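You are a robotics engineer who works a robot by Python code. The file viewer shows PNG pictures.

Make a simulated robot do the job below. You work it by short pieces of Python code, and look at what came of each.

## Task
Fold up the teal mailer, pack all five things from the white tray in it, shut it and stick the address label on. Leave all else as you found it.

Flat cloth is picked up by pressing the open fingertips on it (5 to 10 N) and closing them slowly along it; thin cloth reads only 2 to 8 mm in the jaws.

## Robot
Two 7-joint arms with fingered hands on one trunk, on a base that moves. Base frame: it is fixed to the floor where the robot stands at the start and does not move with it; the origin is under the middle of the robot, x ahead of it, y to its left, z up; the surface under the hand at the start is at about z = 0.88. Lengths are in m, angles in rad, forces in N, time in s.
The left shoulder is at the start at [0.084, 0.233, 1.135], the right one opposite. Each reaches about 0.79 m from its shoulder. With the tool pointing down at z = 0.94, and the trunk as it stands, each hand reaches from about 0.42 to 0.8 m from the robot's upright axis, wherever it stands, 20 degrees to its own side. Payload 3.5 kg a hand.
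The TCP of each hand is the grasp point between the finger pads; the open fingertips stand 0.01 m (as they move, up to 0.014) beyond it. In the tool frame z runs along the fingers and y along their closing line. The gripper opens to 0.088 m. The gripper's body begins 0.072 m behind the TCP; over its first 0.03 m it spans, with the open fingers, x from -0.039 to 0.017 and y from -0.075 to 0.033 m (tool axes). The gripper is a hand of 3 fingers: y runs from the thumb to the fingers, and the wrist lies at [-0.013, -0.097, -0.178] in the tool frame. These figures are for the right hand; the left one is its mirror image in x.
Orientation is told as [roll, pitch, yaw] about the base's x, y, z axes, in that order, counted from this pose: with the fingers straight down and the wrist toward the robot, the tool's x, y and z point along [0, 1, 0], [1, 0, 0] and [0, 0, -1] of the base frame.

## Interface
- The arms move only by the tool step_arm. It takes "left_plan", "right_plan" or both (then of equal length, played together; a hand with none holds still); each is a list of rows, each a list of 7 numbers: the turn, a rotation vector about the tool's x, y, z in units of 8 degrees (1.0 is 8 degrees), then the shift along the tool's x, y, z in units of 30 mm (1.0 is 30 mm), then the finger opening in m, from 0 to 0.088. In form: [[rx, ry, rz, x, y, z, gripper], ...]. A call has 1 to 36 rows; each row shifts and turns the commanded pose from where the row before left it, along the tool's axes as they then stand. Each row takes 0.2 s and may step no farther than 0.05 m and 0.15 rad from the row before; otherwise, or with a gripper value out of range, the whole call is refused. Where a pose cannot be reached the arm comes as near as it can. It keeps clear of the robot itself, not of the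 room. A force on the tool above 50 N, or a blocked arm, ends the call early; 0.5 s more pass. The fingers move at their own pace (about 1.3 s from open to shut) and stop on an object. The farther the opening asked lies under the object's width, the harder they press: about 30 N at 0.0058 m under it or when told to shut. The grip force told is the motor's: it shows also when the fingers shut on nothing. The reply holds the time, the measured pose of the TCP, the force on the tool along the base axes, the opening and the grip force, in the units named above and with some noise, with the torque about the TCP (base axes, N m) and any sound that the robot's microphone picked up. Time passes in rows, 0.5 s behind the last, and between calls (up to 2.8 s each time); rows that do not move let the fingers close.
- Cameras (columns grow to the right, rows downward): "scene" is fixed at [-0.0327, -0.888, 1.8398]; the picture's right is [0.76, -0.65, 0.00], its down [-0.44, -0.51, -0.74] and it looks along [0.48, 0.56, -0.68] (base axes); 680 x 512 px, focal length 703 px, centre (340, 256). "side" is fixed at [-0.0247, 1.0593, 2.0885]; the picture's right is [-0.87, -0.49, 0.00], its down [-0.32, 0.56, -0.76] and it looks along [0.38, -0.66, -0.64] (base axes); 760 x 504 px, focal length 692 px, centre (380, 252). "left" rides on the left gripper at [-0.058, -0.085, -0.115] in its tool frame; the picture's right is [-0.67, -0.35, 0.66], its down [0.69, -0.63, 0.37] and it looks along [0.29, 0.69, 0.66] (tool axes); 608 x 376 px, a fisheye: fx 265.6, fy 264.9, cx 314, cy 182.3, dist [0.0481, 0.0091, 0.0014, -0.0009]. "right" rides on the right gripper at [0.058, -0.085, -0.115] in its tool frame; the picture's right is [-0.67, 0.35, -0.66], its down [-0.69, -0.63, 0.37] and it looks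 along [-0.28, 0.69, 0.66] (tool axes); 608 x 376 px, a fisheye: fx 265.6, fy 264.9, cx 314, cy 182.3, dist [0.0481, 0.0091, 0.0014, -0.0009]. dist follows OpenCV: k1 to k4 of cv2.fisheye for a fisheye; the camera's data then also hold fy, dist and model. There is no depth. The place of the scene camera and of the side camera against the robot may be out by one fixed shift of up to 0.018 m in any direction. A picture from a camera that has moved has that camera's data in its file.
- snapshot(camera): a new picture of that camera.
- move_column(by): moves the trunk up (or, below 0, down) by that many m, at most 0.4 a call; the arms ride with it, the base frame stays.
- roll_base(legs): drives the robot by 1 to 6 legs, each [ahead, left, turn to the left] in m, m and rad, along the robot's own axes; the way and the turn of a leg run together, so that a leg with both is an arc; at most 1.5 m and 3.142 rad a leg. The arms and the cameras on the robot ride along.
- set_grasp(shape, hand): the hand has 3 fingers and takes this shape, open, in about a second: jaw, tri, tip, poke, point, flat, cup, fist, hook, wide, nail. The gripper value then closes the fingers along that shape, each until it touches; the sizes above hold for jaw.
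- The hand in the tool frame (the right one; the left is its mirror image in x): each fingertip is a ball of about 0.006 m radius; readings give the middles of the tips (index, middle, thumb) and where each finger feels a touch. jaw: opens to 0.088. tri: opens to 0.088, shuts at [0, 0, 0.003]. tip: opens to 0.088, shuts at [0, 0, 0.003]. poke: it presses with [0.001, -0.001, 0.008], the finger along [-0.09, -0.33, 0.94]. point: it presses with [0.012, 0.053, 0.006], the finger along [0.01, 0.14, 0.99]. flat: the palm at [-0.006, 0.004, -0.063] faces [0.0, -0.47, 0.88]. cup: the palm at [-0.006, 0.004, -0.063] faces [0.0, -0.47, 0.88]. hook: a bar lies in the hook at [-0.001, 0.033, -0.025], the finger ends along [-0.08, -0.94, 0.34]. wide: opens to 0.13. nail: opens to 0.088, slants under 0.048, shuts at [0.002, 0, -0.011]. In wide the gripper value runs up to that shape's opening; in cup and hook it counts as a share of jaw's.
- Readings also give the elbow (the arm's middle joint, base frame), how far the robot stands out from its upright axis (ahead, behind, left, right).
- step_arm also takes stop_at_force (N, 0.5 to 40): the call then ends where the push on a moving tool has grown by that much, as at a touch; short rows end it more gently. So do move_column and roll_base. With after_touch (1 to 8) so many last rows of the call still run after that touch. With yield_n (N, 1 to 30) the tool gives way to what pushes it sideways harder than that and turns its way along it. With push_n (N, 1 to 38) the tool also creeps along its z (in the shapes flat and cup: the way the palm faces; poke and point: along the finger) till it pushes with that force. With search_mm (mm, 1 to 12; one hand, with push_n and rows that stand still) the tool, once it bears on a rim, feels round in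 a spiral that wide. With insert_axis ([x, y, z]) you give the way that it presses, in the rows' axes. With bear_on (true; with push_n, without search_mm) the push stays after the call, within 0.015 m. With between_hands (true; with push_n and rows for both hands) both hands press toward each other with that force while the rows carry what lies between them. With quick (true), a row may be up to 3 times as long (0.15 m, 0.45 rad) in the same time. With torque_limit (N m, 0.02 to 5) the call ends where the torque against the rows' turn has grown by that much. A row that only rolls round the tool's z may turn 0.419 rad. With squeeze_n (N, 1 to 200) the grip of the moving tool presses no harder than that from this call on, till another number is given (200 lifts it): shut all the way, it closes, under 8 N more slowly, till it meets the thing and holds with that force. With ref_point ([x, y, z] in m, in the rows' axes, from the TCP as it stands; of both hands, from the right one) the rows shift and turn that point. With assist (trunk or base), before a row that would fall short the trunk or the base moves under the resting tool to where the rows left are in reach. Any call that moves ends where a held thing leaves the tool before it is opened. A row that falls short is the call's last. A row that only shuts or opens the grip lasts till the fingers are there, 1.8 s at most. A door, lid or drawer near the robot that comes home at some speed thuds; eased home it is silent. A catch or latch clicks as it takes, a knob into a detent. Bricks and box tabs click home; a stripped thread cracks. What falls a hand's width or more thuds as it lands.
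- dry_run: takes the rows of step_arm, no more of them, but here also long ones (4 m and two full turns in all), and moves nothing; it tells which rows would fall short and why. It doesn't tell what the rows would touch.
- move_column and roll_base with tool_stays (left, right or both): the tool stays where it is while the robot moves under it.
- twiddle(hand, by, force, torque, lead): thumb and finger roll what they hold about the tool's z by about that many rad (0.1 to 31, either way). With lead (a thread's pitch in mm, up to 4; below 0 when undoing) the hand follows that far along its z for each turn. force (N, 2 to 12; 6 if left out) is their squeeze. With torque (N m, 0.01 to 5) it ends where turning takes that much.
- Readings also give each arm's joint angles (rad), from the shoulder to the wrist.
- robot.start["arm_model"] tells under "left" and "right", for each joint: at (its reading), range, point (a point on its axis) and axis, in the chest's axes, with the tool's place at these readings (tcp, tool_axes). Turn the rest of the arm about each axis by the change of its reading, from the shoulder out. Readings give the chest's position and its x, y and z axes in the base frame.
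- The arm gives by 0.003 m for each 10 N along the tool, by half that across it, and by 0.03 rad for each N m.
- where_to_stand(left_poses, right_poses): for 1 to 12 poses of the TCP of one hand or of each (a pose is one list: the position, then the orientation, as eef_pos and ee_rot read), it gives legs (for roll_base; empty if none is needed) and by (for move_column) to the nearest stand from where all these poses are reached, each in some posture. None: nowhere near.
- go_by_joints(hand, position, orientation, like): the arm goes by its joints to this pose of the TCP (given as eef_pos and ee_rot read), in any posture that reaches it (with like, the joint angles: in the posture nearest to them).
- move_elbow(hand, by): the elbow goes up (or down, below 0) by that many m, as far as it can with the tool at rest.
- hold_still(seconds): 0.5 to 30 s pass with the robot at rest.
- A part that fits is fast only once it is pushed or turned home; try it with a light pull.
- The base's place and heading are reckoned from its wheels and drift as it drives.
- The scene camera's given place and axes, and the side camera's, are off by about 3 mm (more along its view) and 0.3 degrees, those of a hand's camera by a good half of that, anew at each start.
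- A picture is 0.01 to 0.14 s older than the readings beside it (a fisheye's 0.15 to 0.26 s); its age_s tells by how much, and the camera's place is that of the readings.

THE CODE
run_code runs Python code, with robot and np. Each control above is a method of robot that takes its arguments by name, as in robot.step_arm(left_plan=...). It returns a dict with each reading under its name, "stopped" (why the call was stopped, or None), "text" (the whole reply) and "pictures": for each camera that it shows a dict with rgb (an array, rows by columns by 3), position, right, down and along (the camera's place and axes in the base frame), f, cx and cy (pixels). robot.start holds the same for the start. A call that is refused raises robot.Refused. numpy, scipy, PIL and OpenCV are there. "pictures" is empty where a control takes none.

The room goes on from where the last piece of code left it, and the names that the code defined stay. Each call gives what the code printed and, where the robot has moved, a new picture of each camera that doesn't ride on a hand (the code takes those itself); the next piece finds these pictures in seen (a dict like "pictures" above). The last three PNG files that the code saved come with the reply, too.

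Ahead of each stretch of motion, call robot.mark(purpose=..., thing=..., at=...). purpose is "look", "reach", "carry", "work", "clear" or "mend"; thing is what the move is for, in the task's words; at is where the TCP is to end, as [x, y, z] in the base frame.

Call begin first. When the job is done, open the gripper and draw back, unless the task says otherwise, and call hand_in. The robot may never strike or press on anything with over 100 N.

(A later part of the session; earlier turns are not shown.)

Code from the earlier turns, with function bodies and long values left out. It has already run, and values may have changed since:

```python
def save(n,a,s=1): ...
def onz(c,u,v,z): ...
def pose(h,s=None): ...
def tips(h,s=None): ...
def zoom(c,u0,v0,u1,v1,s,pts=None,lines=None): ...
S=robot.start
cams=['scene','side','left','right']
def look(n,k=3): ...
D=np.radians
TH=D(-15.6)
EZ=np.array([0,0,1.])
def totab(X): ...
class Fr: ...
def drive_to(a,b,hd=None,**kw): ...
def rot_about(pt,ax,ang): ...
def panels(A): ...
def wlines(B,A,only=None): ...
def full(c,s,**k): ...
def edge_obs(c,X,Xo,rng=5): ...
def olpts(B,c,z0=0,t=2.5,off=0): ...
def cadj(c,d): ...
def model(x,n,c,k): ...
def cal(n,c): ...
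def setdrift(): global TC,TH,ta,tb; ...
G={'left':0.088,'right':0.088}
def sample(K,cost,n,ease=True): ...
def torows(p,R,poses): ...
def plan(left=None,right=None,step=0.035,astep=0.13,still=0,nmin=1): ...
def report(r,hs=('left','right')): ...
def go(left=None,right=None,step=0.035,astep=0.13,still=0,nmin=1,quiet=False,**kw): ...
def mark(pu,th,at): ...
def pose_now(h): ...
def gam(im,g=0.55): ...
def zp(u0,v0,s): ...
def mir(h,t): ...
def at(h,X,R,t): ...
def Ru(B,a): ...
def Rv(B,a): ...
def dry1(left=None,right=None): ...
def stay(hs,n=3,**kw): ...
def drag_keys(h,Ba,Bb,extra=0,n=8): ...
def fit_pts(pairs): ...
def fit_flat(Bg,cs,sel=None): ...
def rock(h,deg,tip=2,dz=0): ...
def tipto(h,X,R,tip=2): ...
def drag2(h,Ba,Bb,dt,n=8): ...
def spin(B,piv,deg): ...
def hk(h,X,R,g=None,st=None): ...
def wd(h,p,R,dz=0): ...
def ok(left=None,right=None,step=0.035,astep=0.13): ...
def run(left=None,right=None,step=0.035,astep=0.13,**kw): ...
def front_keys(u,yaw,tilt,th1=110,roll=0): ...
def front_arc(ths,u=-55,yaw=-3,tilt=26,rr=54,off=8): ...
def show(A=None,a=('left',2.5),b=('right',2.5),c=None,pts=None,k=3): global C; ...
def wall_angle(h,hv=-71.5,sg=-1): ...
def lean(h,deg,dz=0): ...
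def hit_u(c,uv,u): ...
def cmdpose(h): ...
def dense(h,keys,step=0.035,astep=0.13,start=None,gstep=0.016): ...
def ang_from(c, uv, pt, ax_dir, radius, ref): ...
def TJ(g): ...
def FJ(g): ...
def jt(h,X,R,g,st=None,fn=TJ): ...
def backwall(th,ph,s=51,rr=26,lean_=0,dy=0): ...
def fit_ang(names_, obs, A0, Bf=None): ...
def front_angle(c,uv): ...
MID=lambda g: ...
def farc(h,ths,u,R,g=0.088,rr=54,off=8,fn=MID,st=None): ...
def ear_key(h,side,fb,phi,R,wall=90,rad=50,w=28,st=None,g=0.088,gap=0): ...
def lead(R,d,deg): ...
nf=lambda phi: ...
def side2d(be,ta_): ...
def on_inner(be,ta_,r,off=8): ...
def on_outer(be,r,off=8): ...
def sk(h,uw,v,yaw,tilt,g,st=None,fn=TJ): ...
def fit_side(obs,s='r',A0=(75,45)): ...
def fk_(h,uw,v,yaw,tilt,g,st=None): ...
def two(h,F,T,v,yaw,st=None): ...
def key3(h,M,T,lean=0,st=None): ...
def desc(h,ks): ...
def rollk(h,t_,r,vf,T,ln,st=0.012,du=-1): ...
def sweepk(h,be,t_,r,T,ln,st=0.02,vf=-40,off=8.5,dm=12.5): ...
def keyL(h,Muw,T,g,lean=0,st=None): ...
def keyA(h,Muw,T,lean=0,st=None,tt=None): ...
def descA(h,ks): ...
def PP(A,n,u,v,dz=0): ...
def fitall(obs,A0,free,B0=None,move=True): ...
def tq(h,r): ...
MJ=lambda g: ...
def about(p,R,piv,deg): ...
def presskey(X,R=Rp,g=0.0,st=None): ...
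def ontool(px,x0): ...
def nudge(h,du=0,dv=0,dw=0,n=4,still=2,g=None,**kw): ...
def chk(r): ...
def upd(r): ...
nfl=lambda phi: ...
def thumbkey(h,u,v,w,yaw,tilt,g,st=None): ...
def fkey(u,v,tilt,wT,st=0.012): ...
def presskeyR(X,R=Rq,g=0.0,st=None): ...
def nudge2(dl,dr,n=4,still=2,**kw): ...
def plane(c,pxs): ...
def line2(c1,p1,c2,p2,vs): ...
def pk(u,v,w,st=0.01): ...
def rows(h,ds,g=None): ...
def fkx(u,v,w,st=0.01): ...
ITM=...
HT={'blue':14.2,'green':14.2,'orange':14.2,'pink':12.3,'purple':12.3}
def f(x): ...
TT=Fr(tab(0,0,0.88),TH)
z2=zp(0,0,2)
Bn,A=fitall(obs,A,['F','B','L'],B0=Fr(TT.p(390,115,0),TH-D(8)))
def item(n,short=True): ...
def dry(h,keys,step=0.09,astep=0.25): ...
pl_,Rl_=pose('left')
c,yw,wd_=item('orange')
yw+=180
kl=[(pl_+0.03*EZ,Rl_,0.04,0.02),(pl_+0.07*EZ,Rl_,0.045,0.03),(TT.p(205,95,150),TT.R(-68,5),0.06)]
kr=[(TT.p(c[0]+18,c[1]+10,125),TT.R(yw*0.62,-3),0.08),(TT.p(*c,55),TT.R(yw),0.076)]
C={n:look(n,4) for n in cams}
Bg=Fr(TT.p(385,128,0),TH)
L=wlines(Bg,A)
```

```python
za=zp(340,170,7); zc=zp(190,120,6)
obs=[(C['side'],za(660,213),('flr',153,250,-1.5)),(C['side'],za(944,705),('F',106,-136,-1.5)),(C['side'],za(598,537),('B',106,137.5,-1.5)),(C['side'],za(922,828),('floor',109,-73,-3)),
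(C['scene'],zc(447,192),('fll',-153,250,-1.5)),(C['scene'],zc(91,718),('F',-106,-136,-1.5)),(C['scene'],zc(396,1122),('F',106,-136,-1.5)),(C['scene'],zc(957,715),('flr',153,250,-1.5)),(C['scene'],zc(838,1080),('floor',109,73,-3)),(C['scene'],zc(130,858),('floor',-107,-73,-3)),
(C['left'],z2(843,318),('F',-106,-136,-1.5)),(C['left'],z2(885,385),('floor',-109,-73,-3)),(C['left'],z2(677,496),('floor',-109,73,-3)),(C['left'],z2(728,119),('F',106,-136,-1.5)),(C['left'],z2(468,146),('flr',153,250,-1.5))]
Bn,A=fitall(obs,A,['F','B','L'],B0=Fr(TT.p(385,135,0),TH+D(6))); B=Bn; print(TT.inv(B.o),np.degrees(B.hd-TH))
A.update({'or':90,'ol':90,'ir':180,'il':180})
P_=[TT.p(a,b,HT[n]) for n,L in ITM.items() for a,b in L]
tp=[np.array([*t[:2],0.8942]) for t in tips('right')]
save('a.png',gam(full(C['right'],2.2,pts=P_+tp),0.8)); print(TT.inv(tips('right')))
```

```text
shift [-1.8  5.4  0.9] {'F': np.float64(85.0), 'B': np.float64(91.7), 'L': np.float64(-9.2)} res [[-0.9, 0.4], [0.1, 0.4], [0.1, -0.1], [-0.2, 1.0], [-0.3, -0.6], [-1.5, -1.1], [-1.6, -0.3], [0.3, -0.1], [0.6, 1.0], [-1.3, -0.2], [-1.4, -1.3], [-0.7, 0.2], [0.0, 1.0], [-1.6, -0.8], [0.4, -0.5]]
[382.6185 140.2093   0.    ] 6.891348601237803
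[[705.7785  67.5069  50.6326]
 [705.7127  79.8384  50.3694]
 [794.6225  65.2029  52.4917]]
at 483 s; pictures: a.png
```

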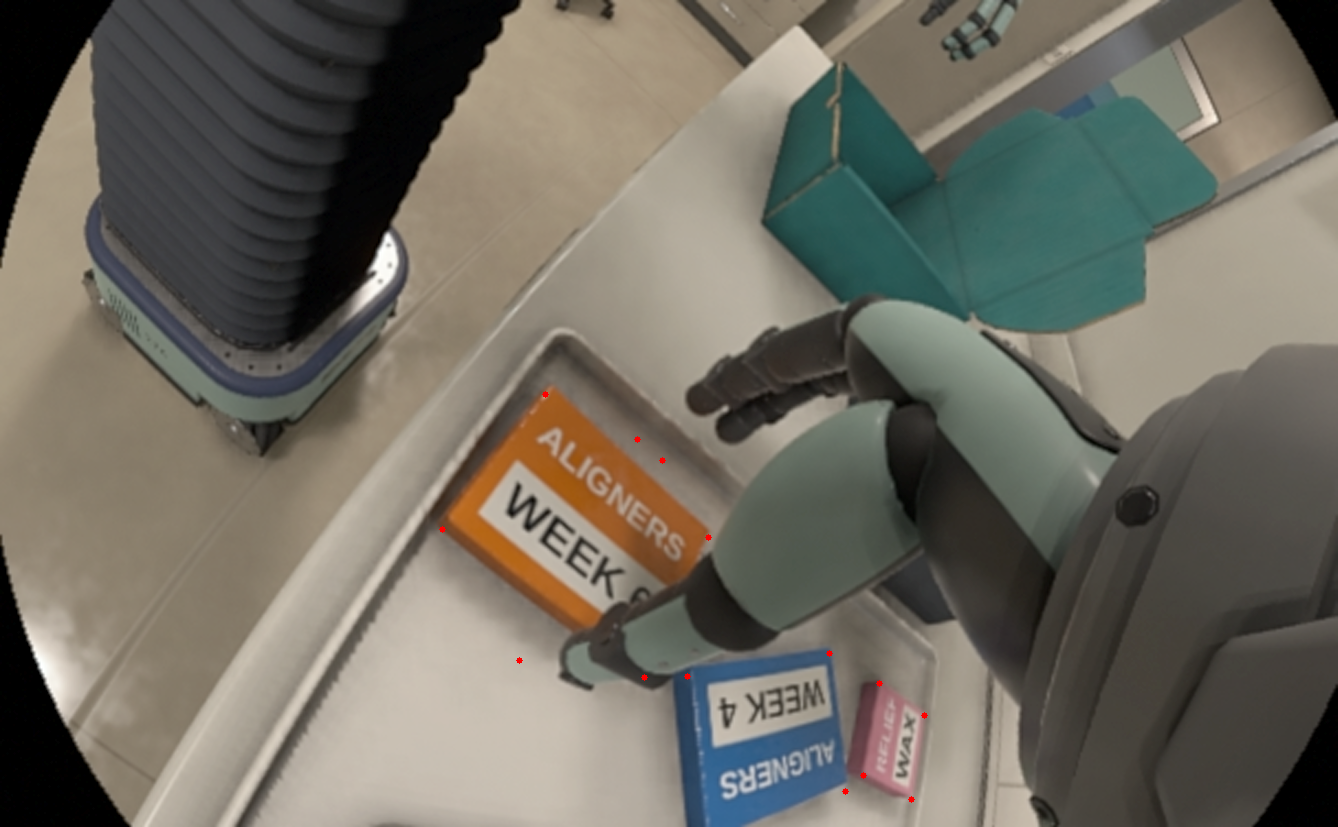

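```python
def grip(h,p,R,g,sq=10,n=4):
    r=go(**{h:[(p,R,g,0.018)]})
    G[h]=0.0; r=stay([h],n,squeeze_n=sq); return r
c,yw,wd_=item('orange'); yw+=180
p=TT.p(c[0]-3,c[1],13.5); mark('reach','orange WEEK 6 carton',p)
r=grip('right',p,TT.R(yw),0.072)
print(TT.inv(tips('right')).round(1))
C={n:look(n,3) for n in ['right']}
save('a.png',gam(full(C['right'],2),0.8))
```

```text
right tcp [ 351.6 -113.4   13.7] yaw 79.2 tilt 0.2 roll -0.1 F [-0.   1.3  3.9] g 0.0708 0.0 tips [[308.9, -110.4, 10.0], [313.1, -96.8, 11.3], [394.1, -121.4, 10.2]]
  | right_touch: [-, [-0.0071, 0.0413, 0.0088], -]
  | right joints allow a turn about the tool's z of: [0.698, -3.316]
right tcp [ 349.9 -113.6   13.9] yaw 79.2 tilt 0.2 roll -0.2 F [-1.7 -0.1  4. ] g 0.0581 5.2 tips [[315.6, -112.0, 10.5], [319.1, -98.6, 11.6], [386.8, -119.9, 10.8]]
  | left_mean force: [0.16, -0.08, -0.07]
  | right_mean force: [0.36, 0.87, 4.41]
  | right_touch: [-, [-0.0076, 0.0319, 0.0089], [0.0002, -0.0328, 0.0024]]
  | right joints allow a turn about the tool's z of: [0.698, -3.316]
[[709.4  66.8  10.5]
 [711.2  80.6  11.6]
 [781.   67.6  10.8]]
at 485 s; pictures: scene, side, a.png
```

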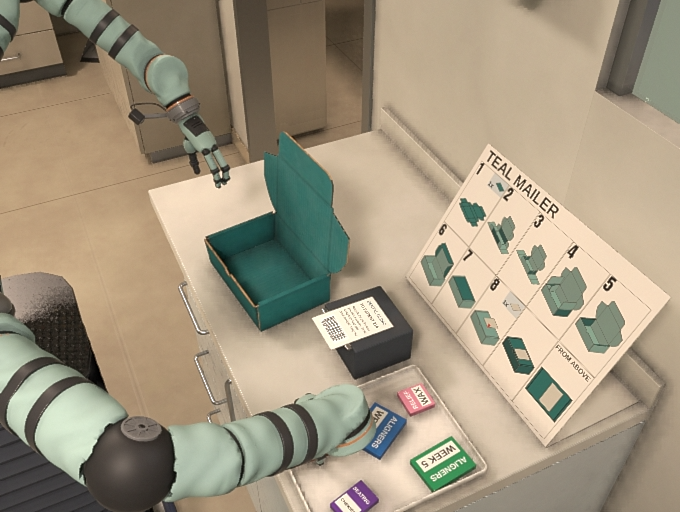

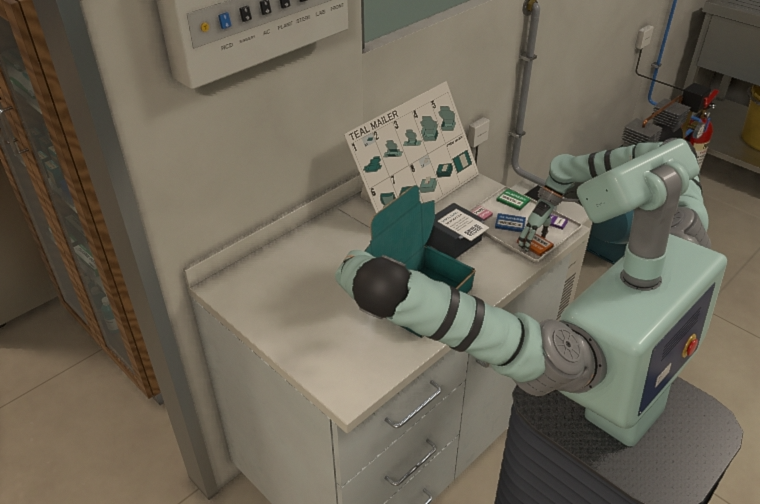

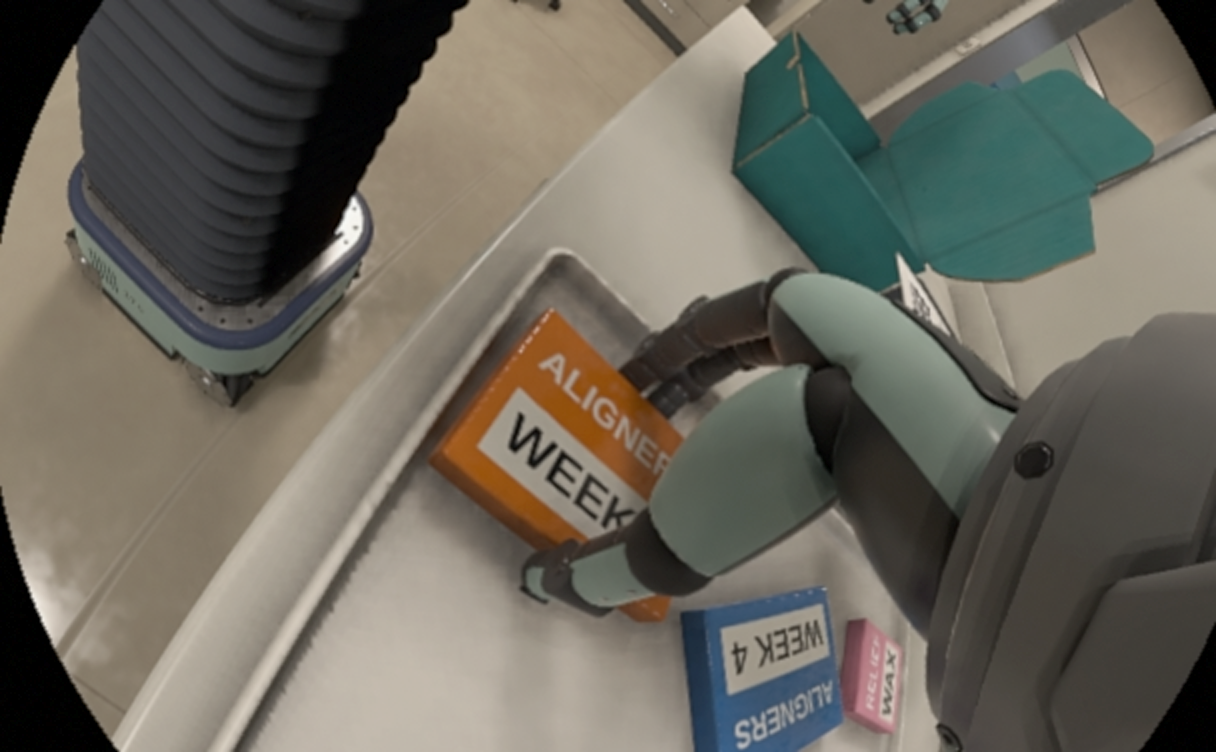

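```python
pr,Rr_=pose('right')
tgt=(-42,2)
kr=[(pr+0.003*EZ,Rr_,0.0,0.002),(pr+0.03*EZ,Rr_,0.0,0.02),(TT.p(690,70,100),TT.R(88),0.0),(TT.p(560,90,118),TT.R(92),0.0),(B.p(tgt[0]+25,tgt[1]-3,112),B.R(90),0.0),(B.p(*tgt,85),B.R(90),0.0,0.03),(B.p(*tgt,45),B.R(90),0.0,0.025)]
mark('carry','orange WEEK 6 carton',B.p(*tgt,15))
r=run(right=kr,step=0.04)
show(A,a=('right',2.0),b=('left',2.0),c=None)
```

```text
right tcp [-42.1  -0.8  44.2] yaw 89.9 tilt -0.3 roll -0.1 F [1.1 0.1 0.1] g 0.0548 10.1 tips [[-72.8, -6.2, 40.1], [-73.9, 7.6, 40.9], [-6.3, -1.0, 41.2]]
  | right_touch: [[0.0051, 0.0284, 0.0036], [-0.009, 0.0283, 0.0034], [-0.0005, -0.0321, 0.0027]]
  | right joints allow a turn about the tool's z of: [0.524, -0.698]
at 490 s; pictures: scene, side, a.png, b.png
```

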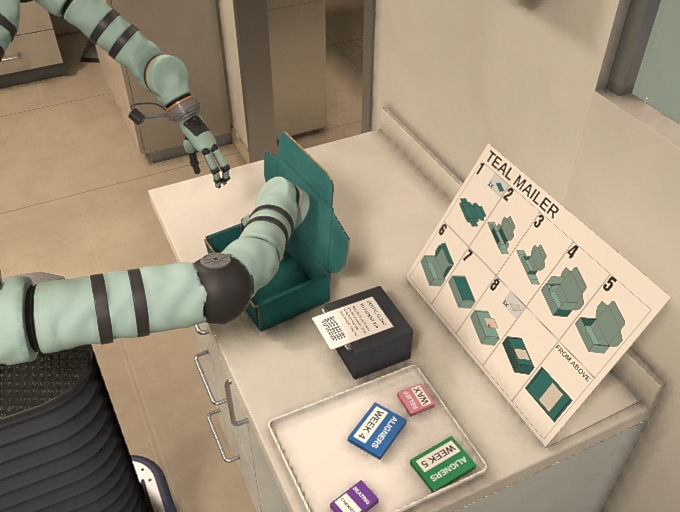

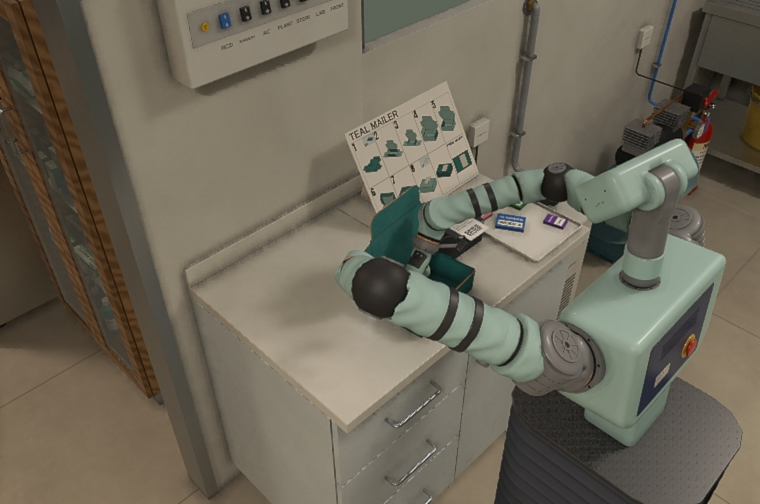

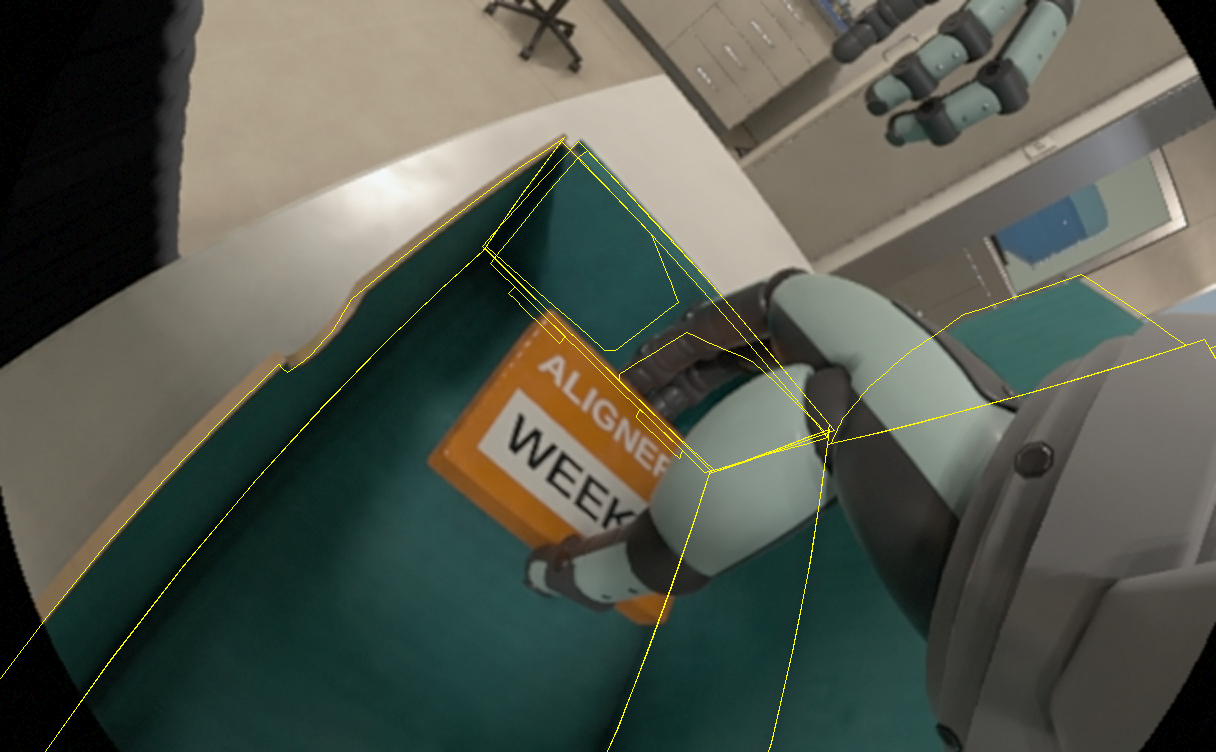

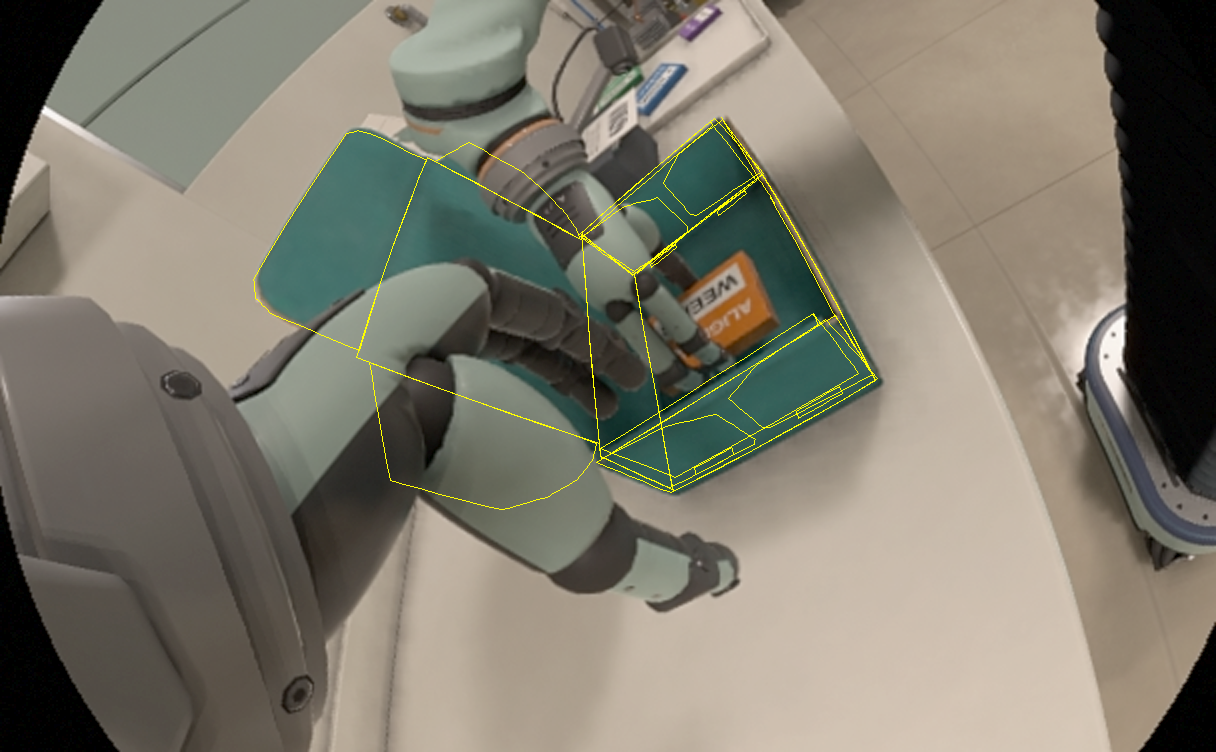

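```python
def setdown(u,v,w,yaw,g,name):
    mark('carry',name,B.p(u,v,w))
    r=go(right=[(B.p(u,v,w+6),B.R(yaw),0.0,0.018),(B.p(u,v,w),B.R(yaw),0.0,0.005)])
    mark('clear',name,B.p(u,v,105)); G['right']=g
    r=stay(['right'],1); return r
setdown(-42,2,15,90,0.068,'orange WEEK 6 carton')
c,yw,wd_=item('green',False)
kr=[(B.p(-42,2,30),B.R(90),0.068,0.02),(B.p(-40,0,85),B.R(90),0.068),(B.p(10,-10,115),B.R(78),0.072),(TT.p(600,110,135),TT.R(55),0.08),(TT.p(790,185,110),TT.R(22),0.088),(TT.p(c[0]-1,c[1]-1,50),TT.R(yw),0.088,0.035)]
mark('reach','green WEEK 5 carton',TT.p(*c,15))
r=run(right=kr,step=0.045,astep=0.14)
C={n:look(n,3) for n in cams}
tp=[np.array([*t[:2],0.8942]) for t in tips('right')]
save('a.png',gam(zoom(C['right'],160,120,400,376,4.5,pts=P_+tp),0.8)); save('b.png',gam(zoom(C['left'],280,60,460,260,5),0.7)); print(TT.inv(tips('right')))
```

```text
right tcp [-41.2   3.8  14.7] yaw 89.9 tilt -0.3 roll -0.1 F [-0.9  0.4 -0.6] g 0.0548 10.3 tips [[-71.9, -1.6, 10.6], [-73.0, 12.2, 11.4], [-5.4, 3.6, 11.7]]
  | right_touch: [[0.0049, 0.0277, 0.0041], [-0.0088, 0.0279, 0.0028], [0.0005, -0.032, 0.0034]]
  | right joints allow a turn about the tool's z of: [0.524, -0.524]
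right tcp [-41.1   3.8  14.9] yaw 89.9 tilt -0.3 roll -0.1 F [0.5 0.4 0.8] g 0.0681 0.1 tips [[-79.4, -1.2, 10.6], [-80.7, 13.1, 11.5], [-0.3, 3.2, 13.2]]
  | left_mean force: [-0.05, 0.06, -0.01]
  | right_mean force: [-0.17, -0.08, -0.17]
  | right joints allow a turn about the tool's z of: [0.524, -0.524]
right tcp [495.   35.4  47.4] yaw -0.0 tilt -0.2 roll 0.5 F [ 0.6  0.4 -0.9] g 0.082 0.1 tips [[490.4, 84.3, 45.2], [504.8, 85.1, 43.6], [495.1, -14.2, 46.6]]
  | right joints allow a turn about the tool's z of: [0.175, -0.524]
[[859.3337 282.7862  45.2409]
 [873.5224 285.2983  43.6225]
 [875.8234 185.4656  46.5976]]
at 499 s; pictures: scene, side, a.png, b.png
```

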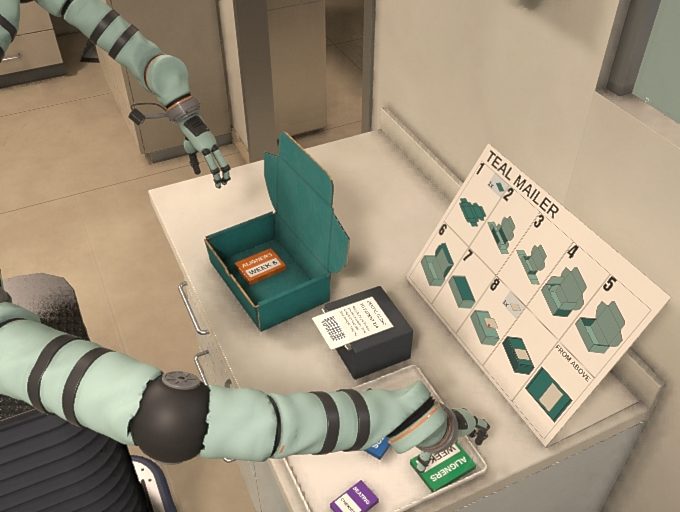

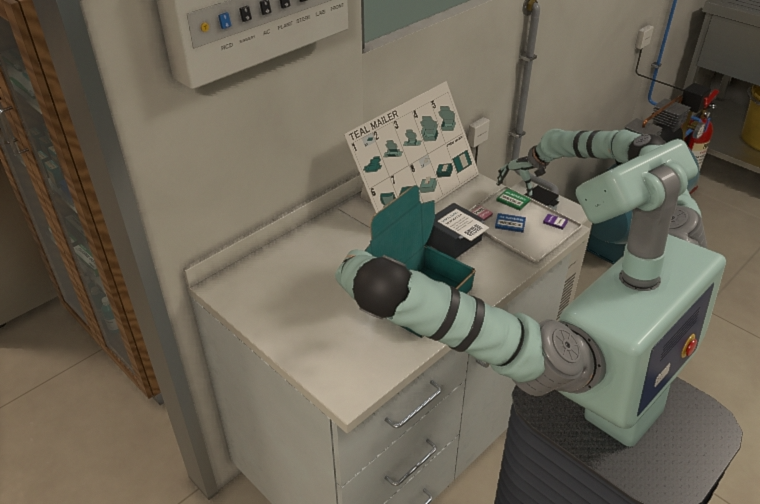

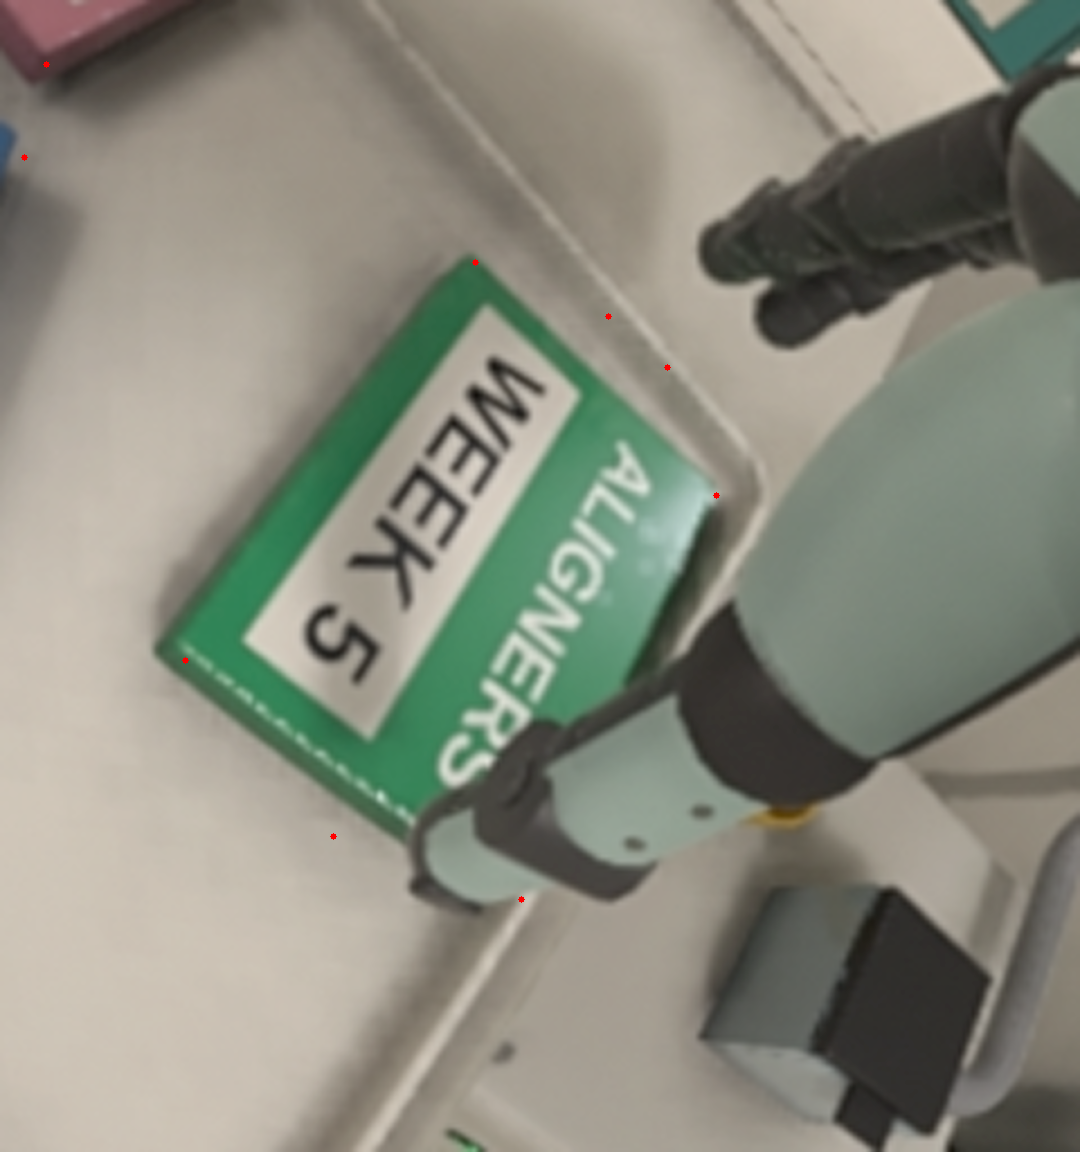

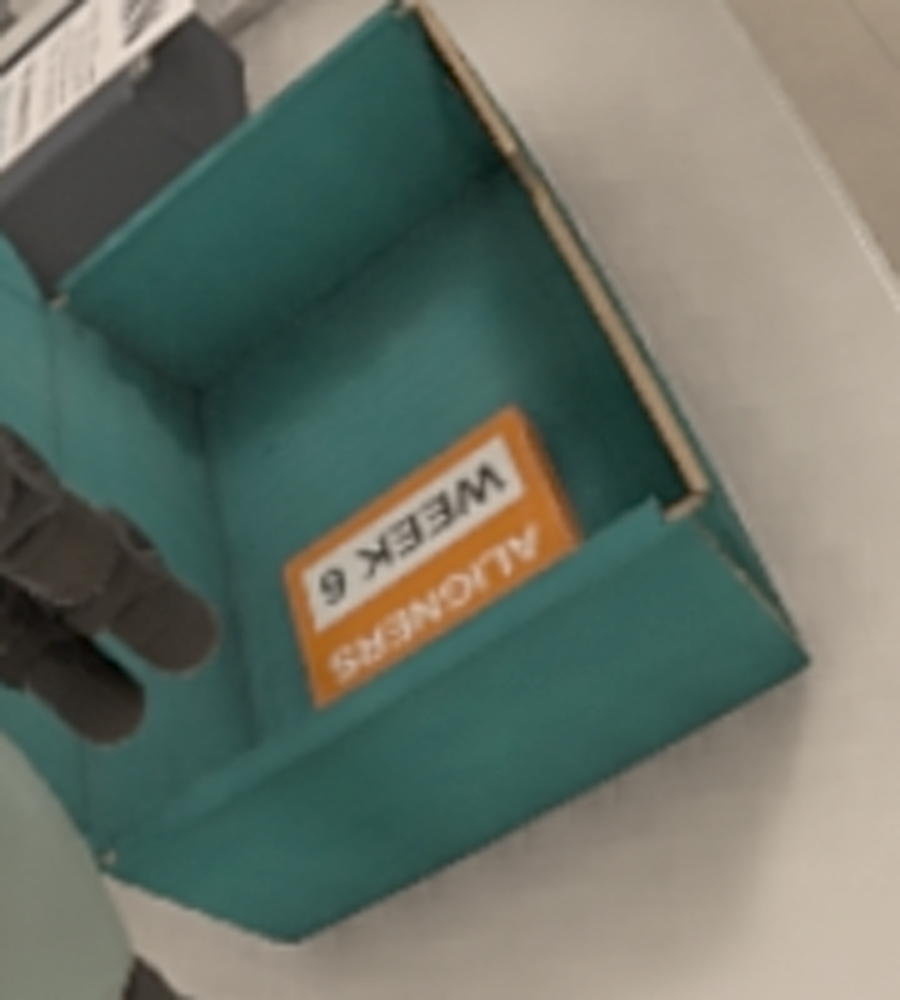

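```python
z_=zp(160,120,4.5); cr=C['right']; pr,Rr_=pose('right')
def rel(px,w=14.5): return (Rr_.T@(onz(cr,*z_(*px),0.88+w/1000)-pr)*1000).round(1)[:2]
print('back edge',rel((470,254)),rel((716,492)),'front edge',rel((178,645)),rel((400,808)),'rim',rel((560,240),13),rel((700,395),13))
print(S['right_fingertips'])
```

```text
back edge [30.2 37.7] [-29.5  36.3] front edge [ 30.4 -41.5] [ -6.4 -41.1] rim [18.9 55.3] [-18.9  51.7]
[[0.0046, 0.049, 0.002], [-0.0098, 0.0498, 0.0035], [-0.0001, -0.0496, 0.001]]
at 499 s; pictures: none, as the robot has not moved
```

```python
def trows(ds): return [[0,0,0,x/30,y/30,z/30,g] for x,y,z,g in ds]
mark('reach','green WEEK 5 carton',pr-0.033*EZ)
r=upd(robot.step_arm(right_plan=trows([(0,-2,8,0.083),(0,-1,10,0.083),(0,0,7,0.083),(0,0,5,0.083),(0,0,3,0.083)]))); report(r,['right'])
G['right']=0.083
if not r['stopped'] and abs(r['right_ft_force'][2])<5:
    G['right']=0.0; r=stay(['right'],4,squeeze_n=10)
C={n:look(n,3) for n in ['right']}
save('a.png',gam(zoom(C['right'],160,120,400,376,4.5),0.8))
```

```text
right tcp [493.4  30.1  12.7] yaw 0.1 tilt -0.2 roll 0.3 F [-0.2 -0.8  2.9] g 0.0811 0.1 tips [[487.6, 78.2, 9.4], [502.0, 77.3, 9.9], [493.7, -16.9, 11.5]]
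  | right_touch: [-, [-0.0097, 0.0526, 0.0037], -]
  | right joints allow a turn about the tool's z of: [0.175, -0.349]
right tcp [493.6  30.4  12.6] yaw 0.1 tilt -0.2 roll 0.3 F [-1.1 -0.8  2.9] g 0.0774 10.0 tips [[487.7, 74.8, 8.7], [502.0, 75.2, 9.0], [494.1, -13.9, 9.9]]
  | left_mean force: [-0.01, 0.15, -0.18]
  | right_mean force: [0.04, 0.25, 2.05]
  | right_touch: [[0.0046, 0.0404, -0.0023], [-0.0094, 0.0423, 0.0052], [0.0, -0.039, -0.0021]]
  | right joints allow a turn about the tool's z of: [0.175, -0.349]
at 502 s; pictures: scene, side, a.png
```

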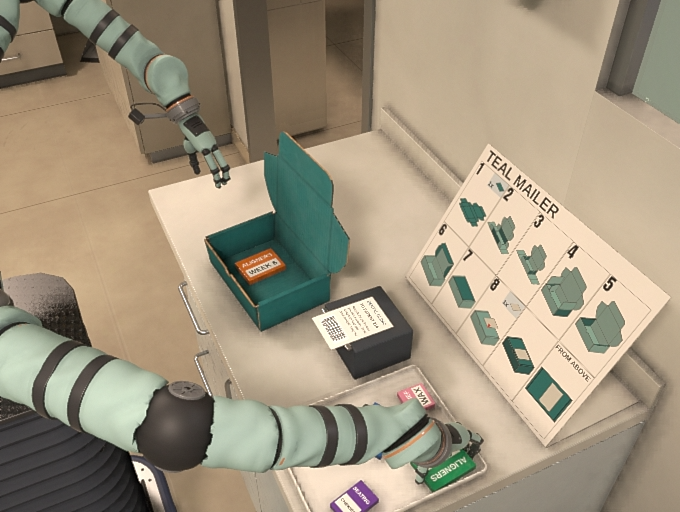

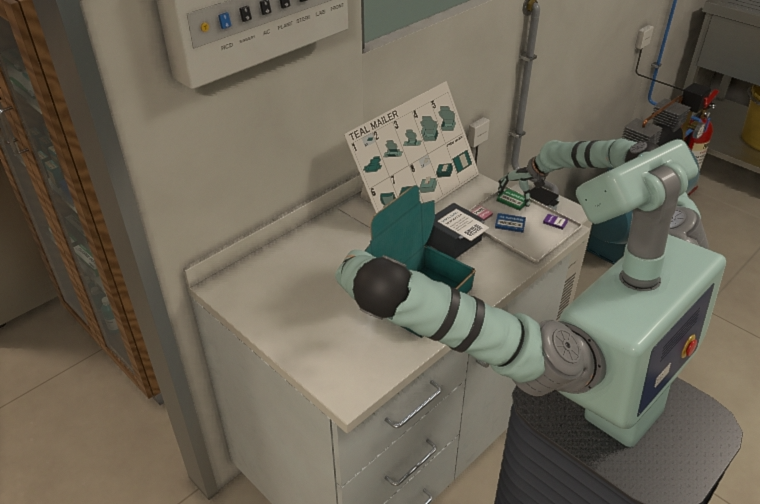

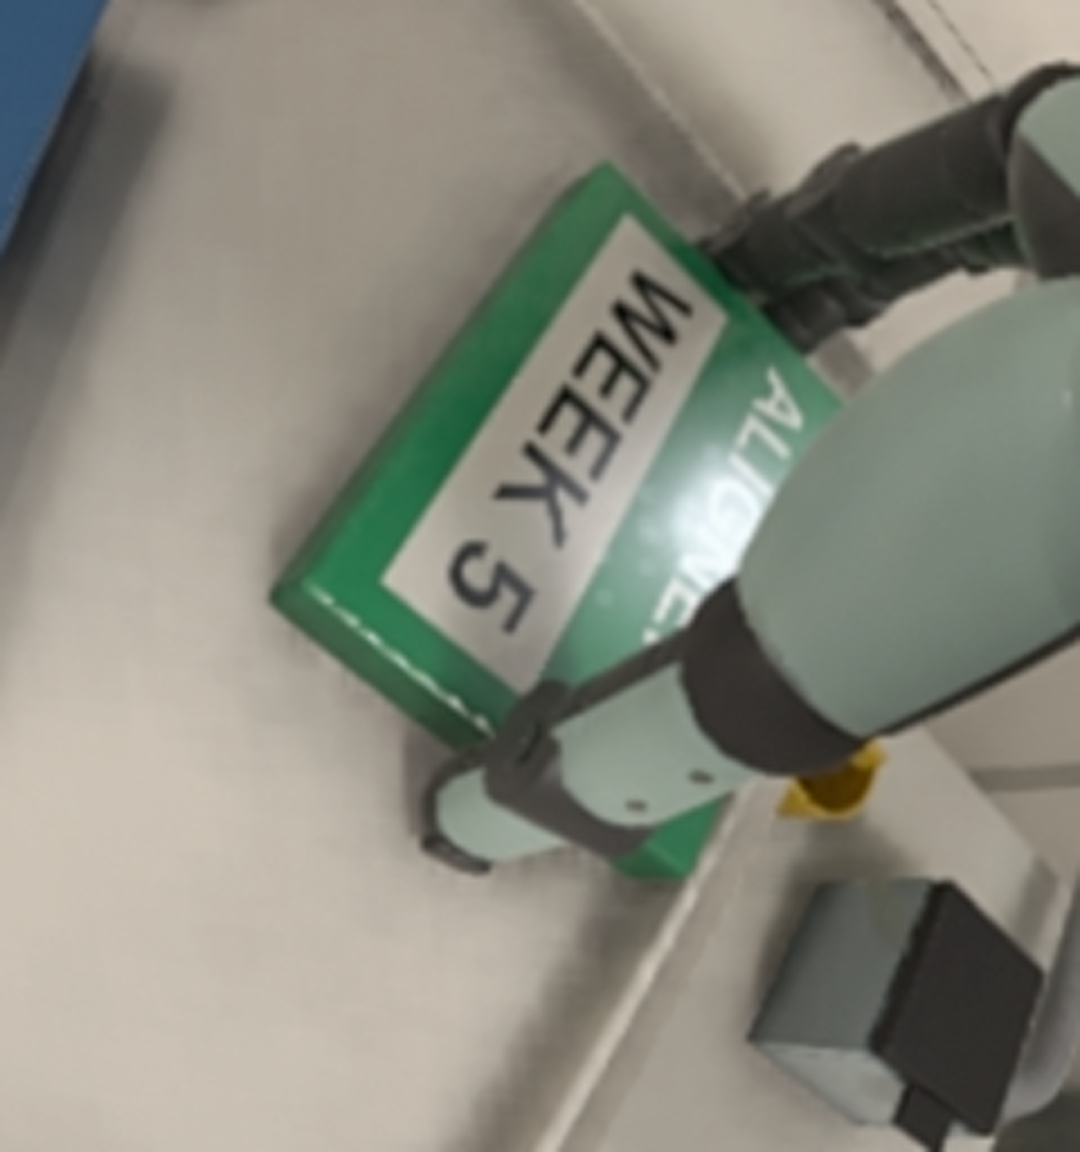

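```python
pr,Rr_=pose('right'); tgt=(-40,0)
kr=[(pr+0.004*EZ,Rr_,0.0,0.004),(pr+0.035*EZ,Rr_,0.0,0.02),(TT.p(800,190,100),TT.R(7),0.0),(TT.p(600,125,122),TT.R(7),0.0),(B.p(tgt[0]+28,tgt[1]-4,114),B.R(0),0.0),(B.p(*tgt,88),B.R(0),0.0,0.03),(B.p(*tgt,50),B.R(0),0.0,0.025)]
mark('carry','green WEEK 5 carton',B.p(*tgt,26))
r=run(right=kr,step=0.042)
show(None,a=('right',2.0),b=('left',280,60,460,260,5),c=None)
```

```text
right tcp [-40.9   2.4  52.7] yaw 0.0 tilt -0.2 roll 0.1 F [ 0.3 -0.6  0.2] g 0.0774 9.9 tips [[-46.8, 46.9, 48.8], [-31.7, 47.2, 49.8], [-40.9, -40.6, 49.5]]
  | right_touch: [[0.0056, 0.0405, -0.0001], [-0.0085, 0.0413, 0.0029], [0.0007, -0.0394, -0.0016]]
  | right joints allow a turn about the tool's z of: [0.873, -0.698]
at 507 s; pictures: scene, side, a.png, b.png
```

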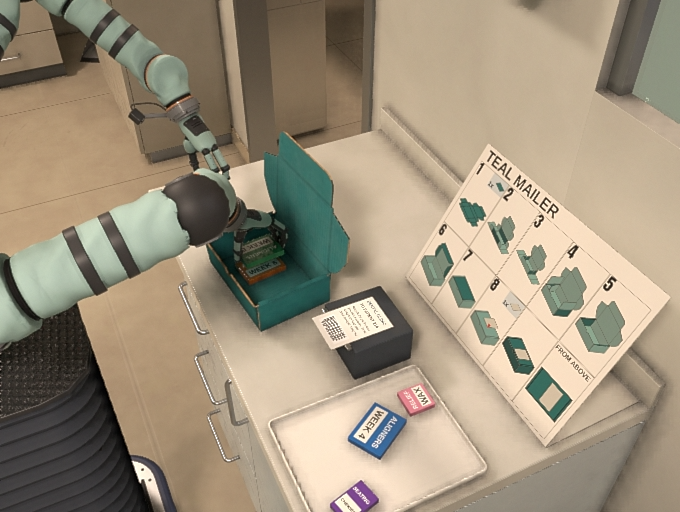

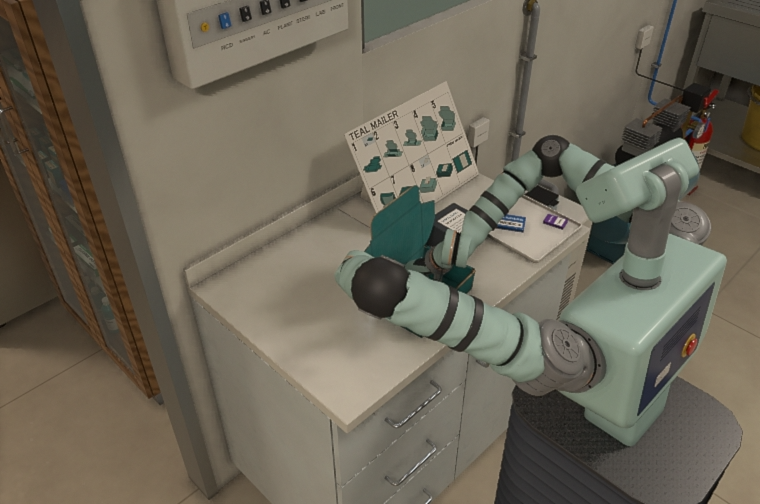

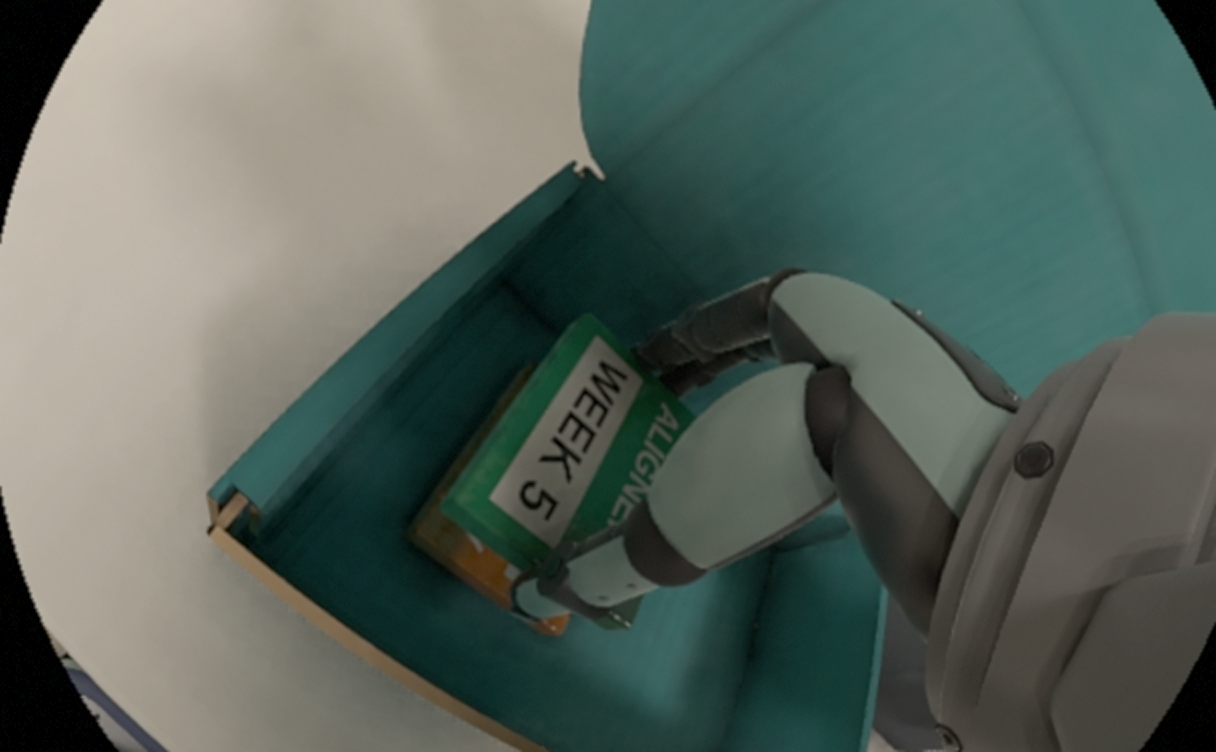

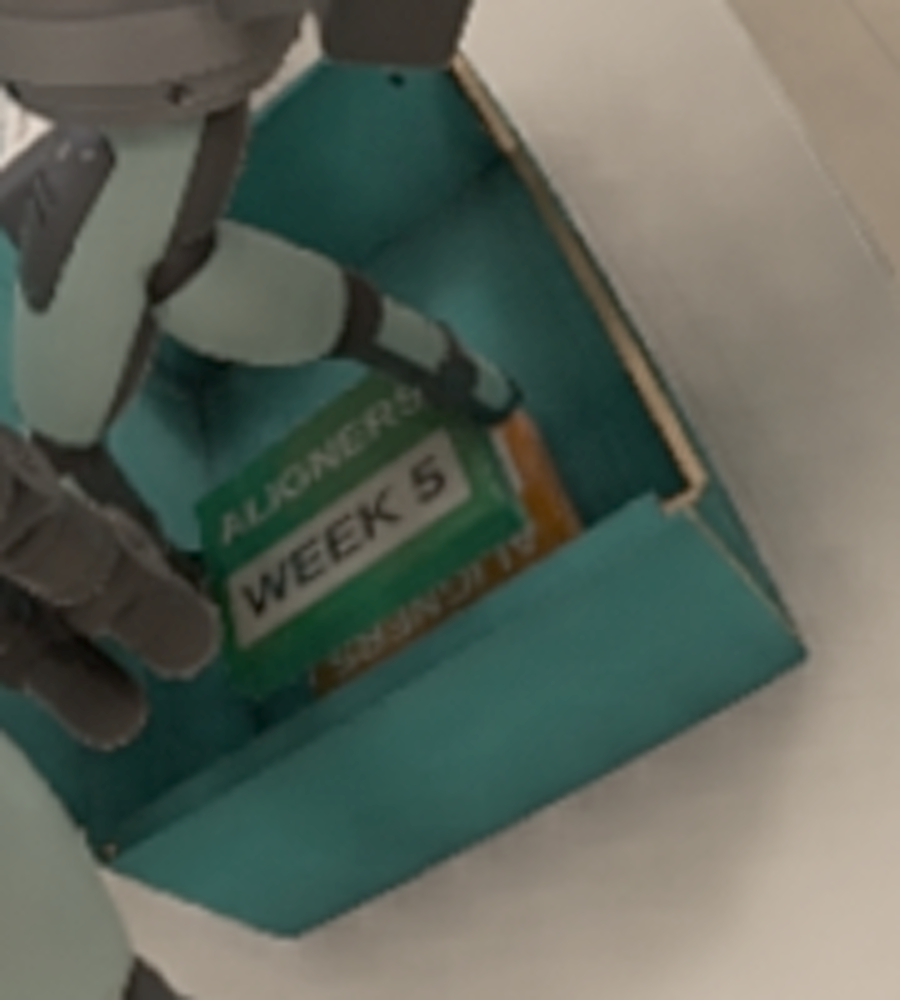

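```python
setdown(-40,1,25.5,0,0.086,'green WEEK 5 carton')
c,yw,wd_=item('blue')
kr=[(B.p(-40,1,42),B.R(0),0.086,0.02),(B.p(-38,0,88),B.R(0),0.086),(B.p(15,-12,115),B.R(-3),0.084),(TT.p(590,115,130),TT.R(-22),0.08),(TT.p(735,160,105),TT.R(-50),0.075),(TT.p(*c,50),TT.R(yw),0.072,0.035)]
mark('reach','blue WEEK 4 carton',TT.p(*c,15))
r=run(right=kr,step=0.045,astep=0.14)
C={n:look(n,3) for n in cams}
tp=[np.array([*t[:2],0.8942]) for t in tips('right')]
save('a.png',gam(zoom(C['right'],160,120,400,376,4.5,pts=P_+tp),0.8)); save('b.png',gam(zoom(C['left'],280,60,460,260,5),0.7))
```

```text
right tcp [-37.9   0.8  24.5] yaw -0.4 tilt 0.2 roll -0.1 F [-0.6 -0.1  1.4] g 0.0772 10.0 tips [[-43.4, 45.3, 20.8], [-28.3, 45.5, 22.0], [-38.2, -42.2, 21.1]]
  | right_touch: [[0.006, 0.0413, -0.002], [-0.0084, 0.0403, 0.003], [0.0001, -0.039, -0.0013]]
  | right joints allow a turn about the tool's z of: [0.873, -0.698]
right tcp [-37.5  -0.5  23.1] yaw -0.4 tilt 0.1 roll -0.1 F [ 0.1  0.6 -0.1] g 0.0829 0.0 tips [[-41.8, 47.2, 19.4], [-27.7, 47.7, 21.1], [-38.5, -48.7, 20.9]]
  | left_mean force: [-0.08, -0.04, -0.02]
  | right_mean force: [-0.09, -0.07, 0.65]
  | right joints allow a turn about the tool's z of: [0.873, -0.698]
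right tcp [396.1 -12.   49.8] yaw -66.9 tilt -0.0 roll 0.4 F [ 0.1 -0.8 -0.4] g 0.0715 0.0 tips [[433.1, 9.3, 46.3], [438.3, -4.3, 47.4], [356.9, -28.4, 46.1]]
  | right joints allow a turn about the tool's z of: [1.222, -1.047]
at 513 s; pictures: scene, side, a.png, b.png
```

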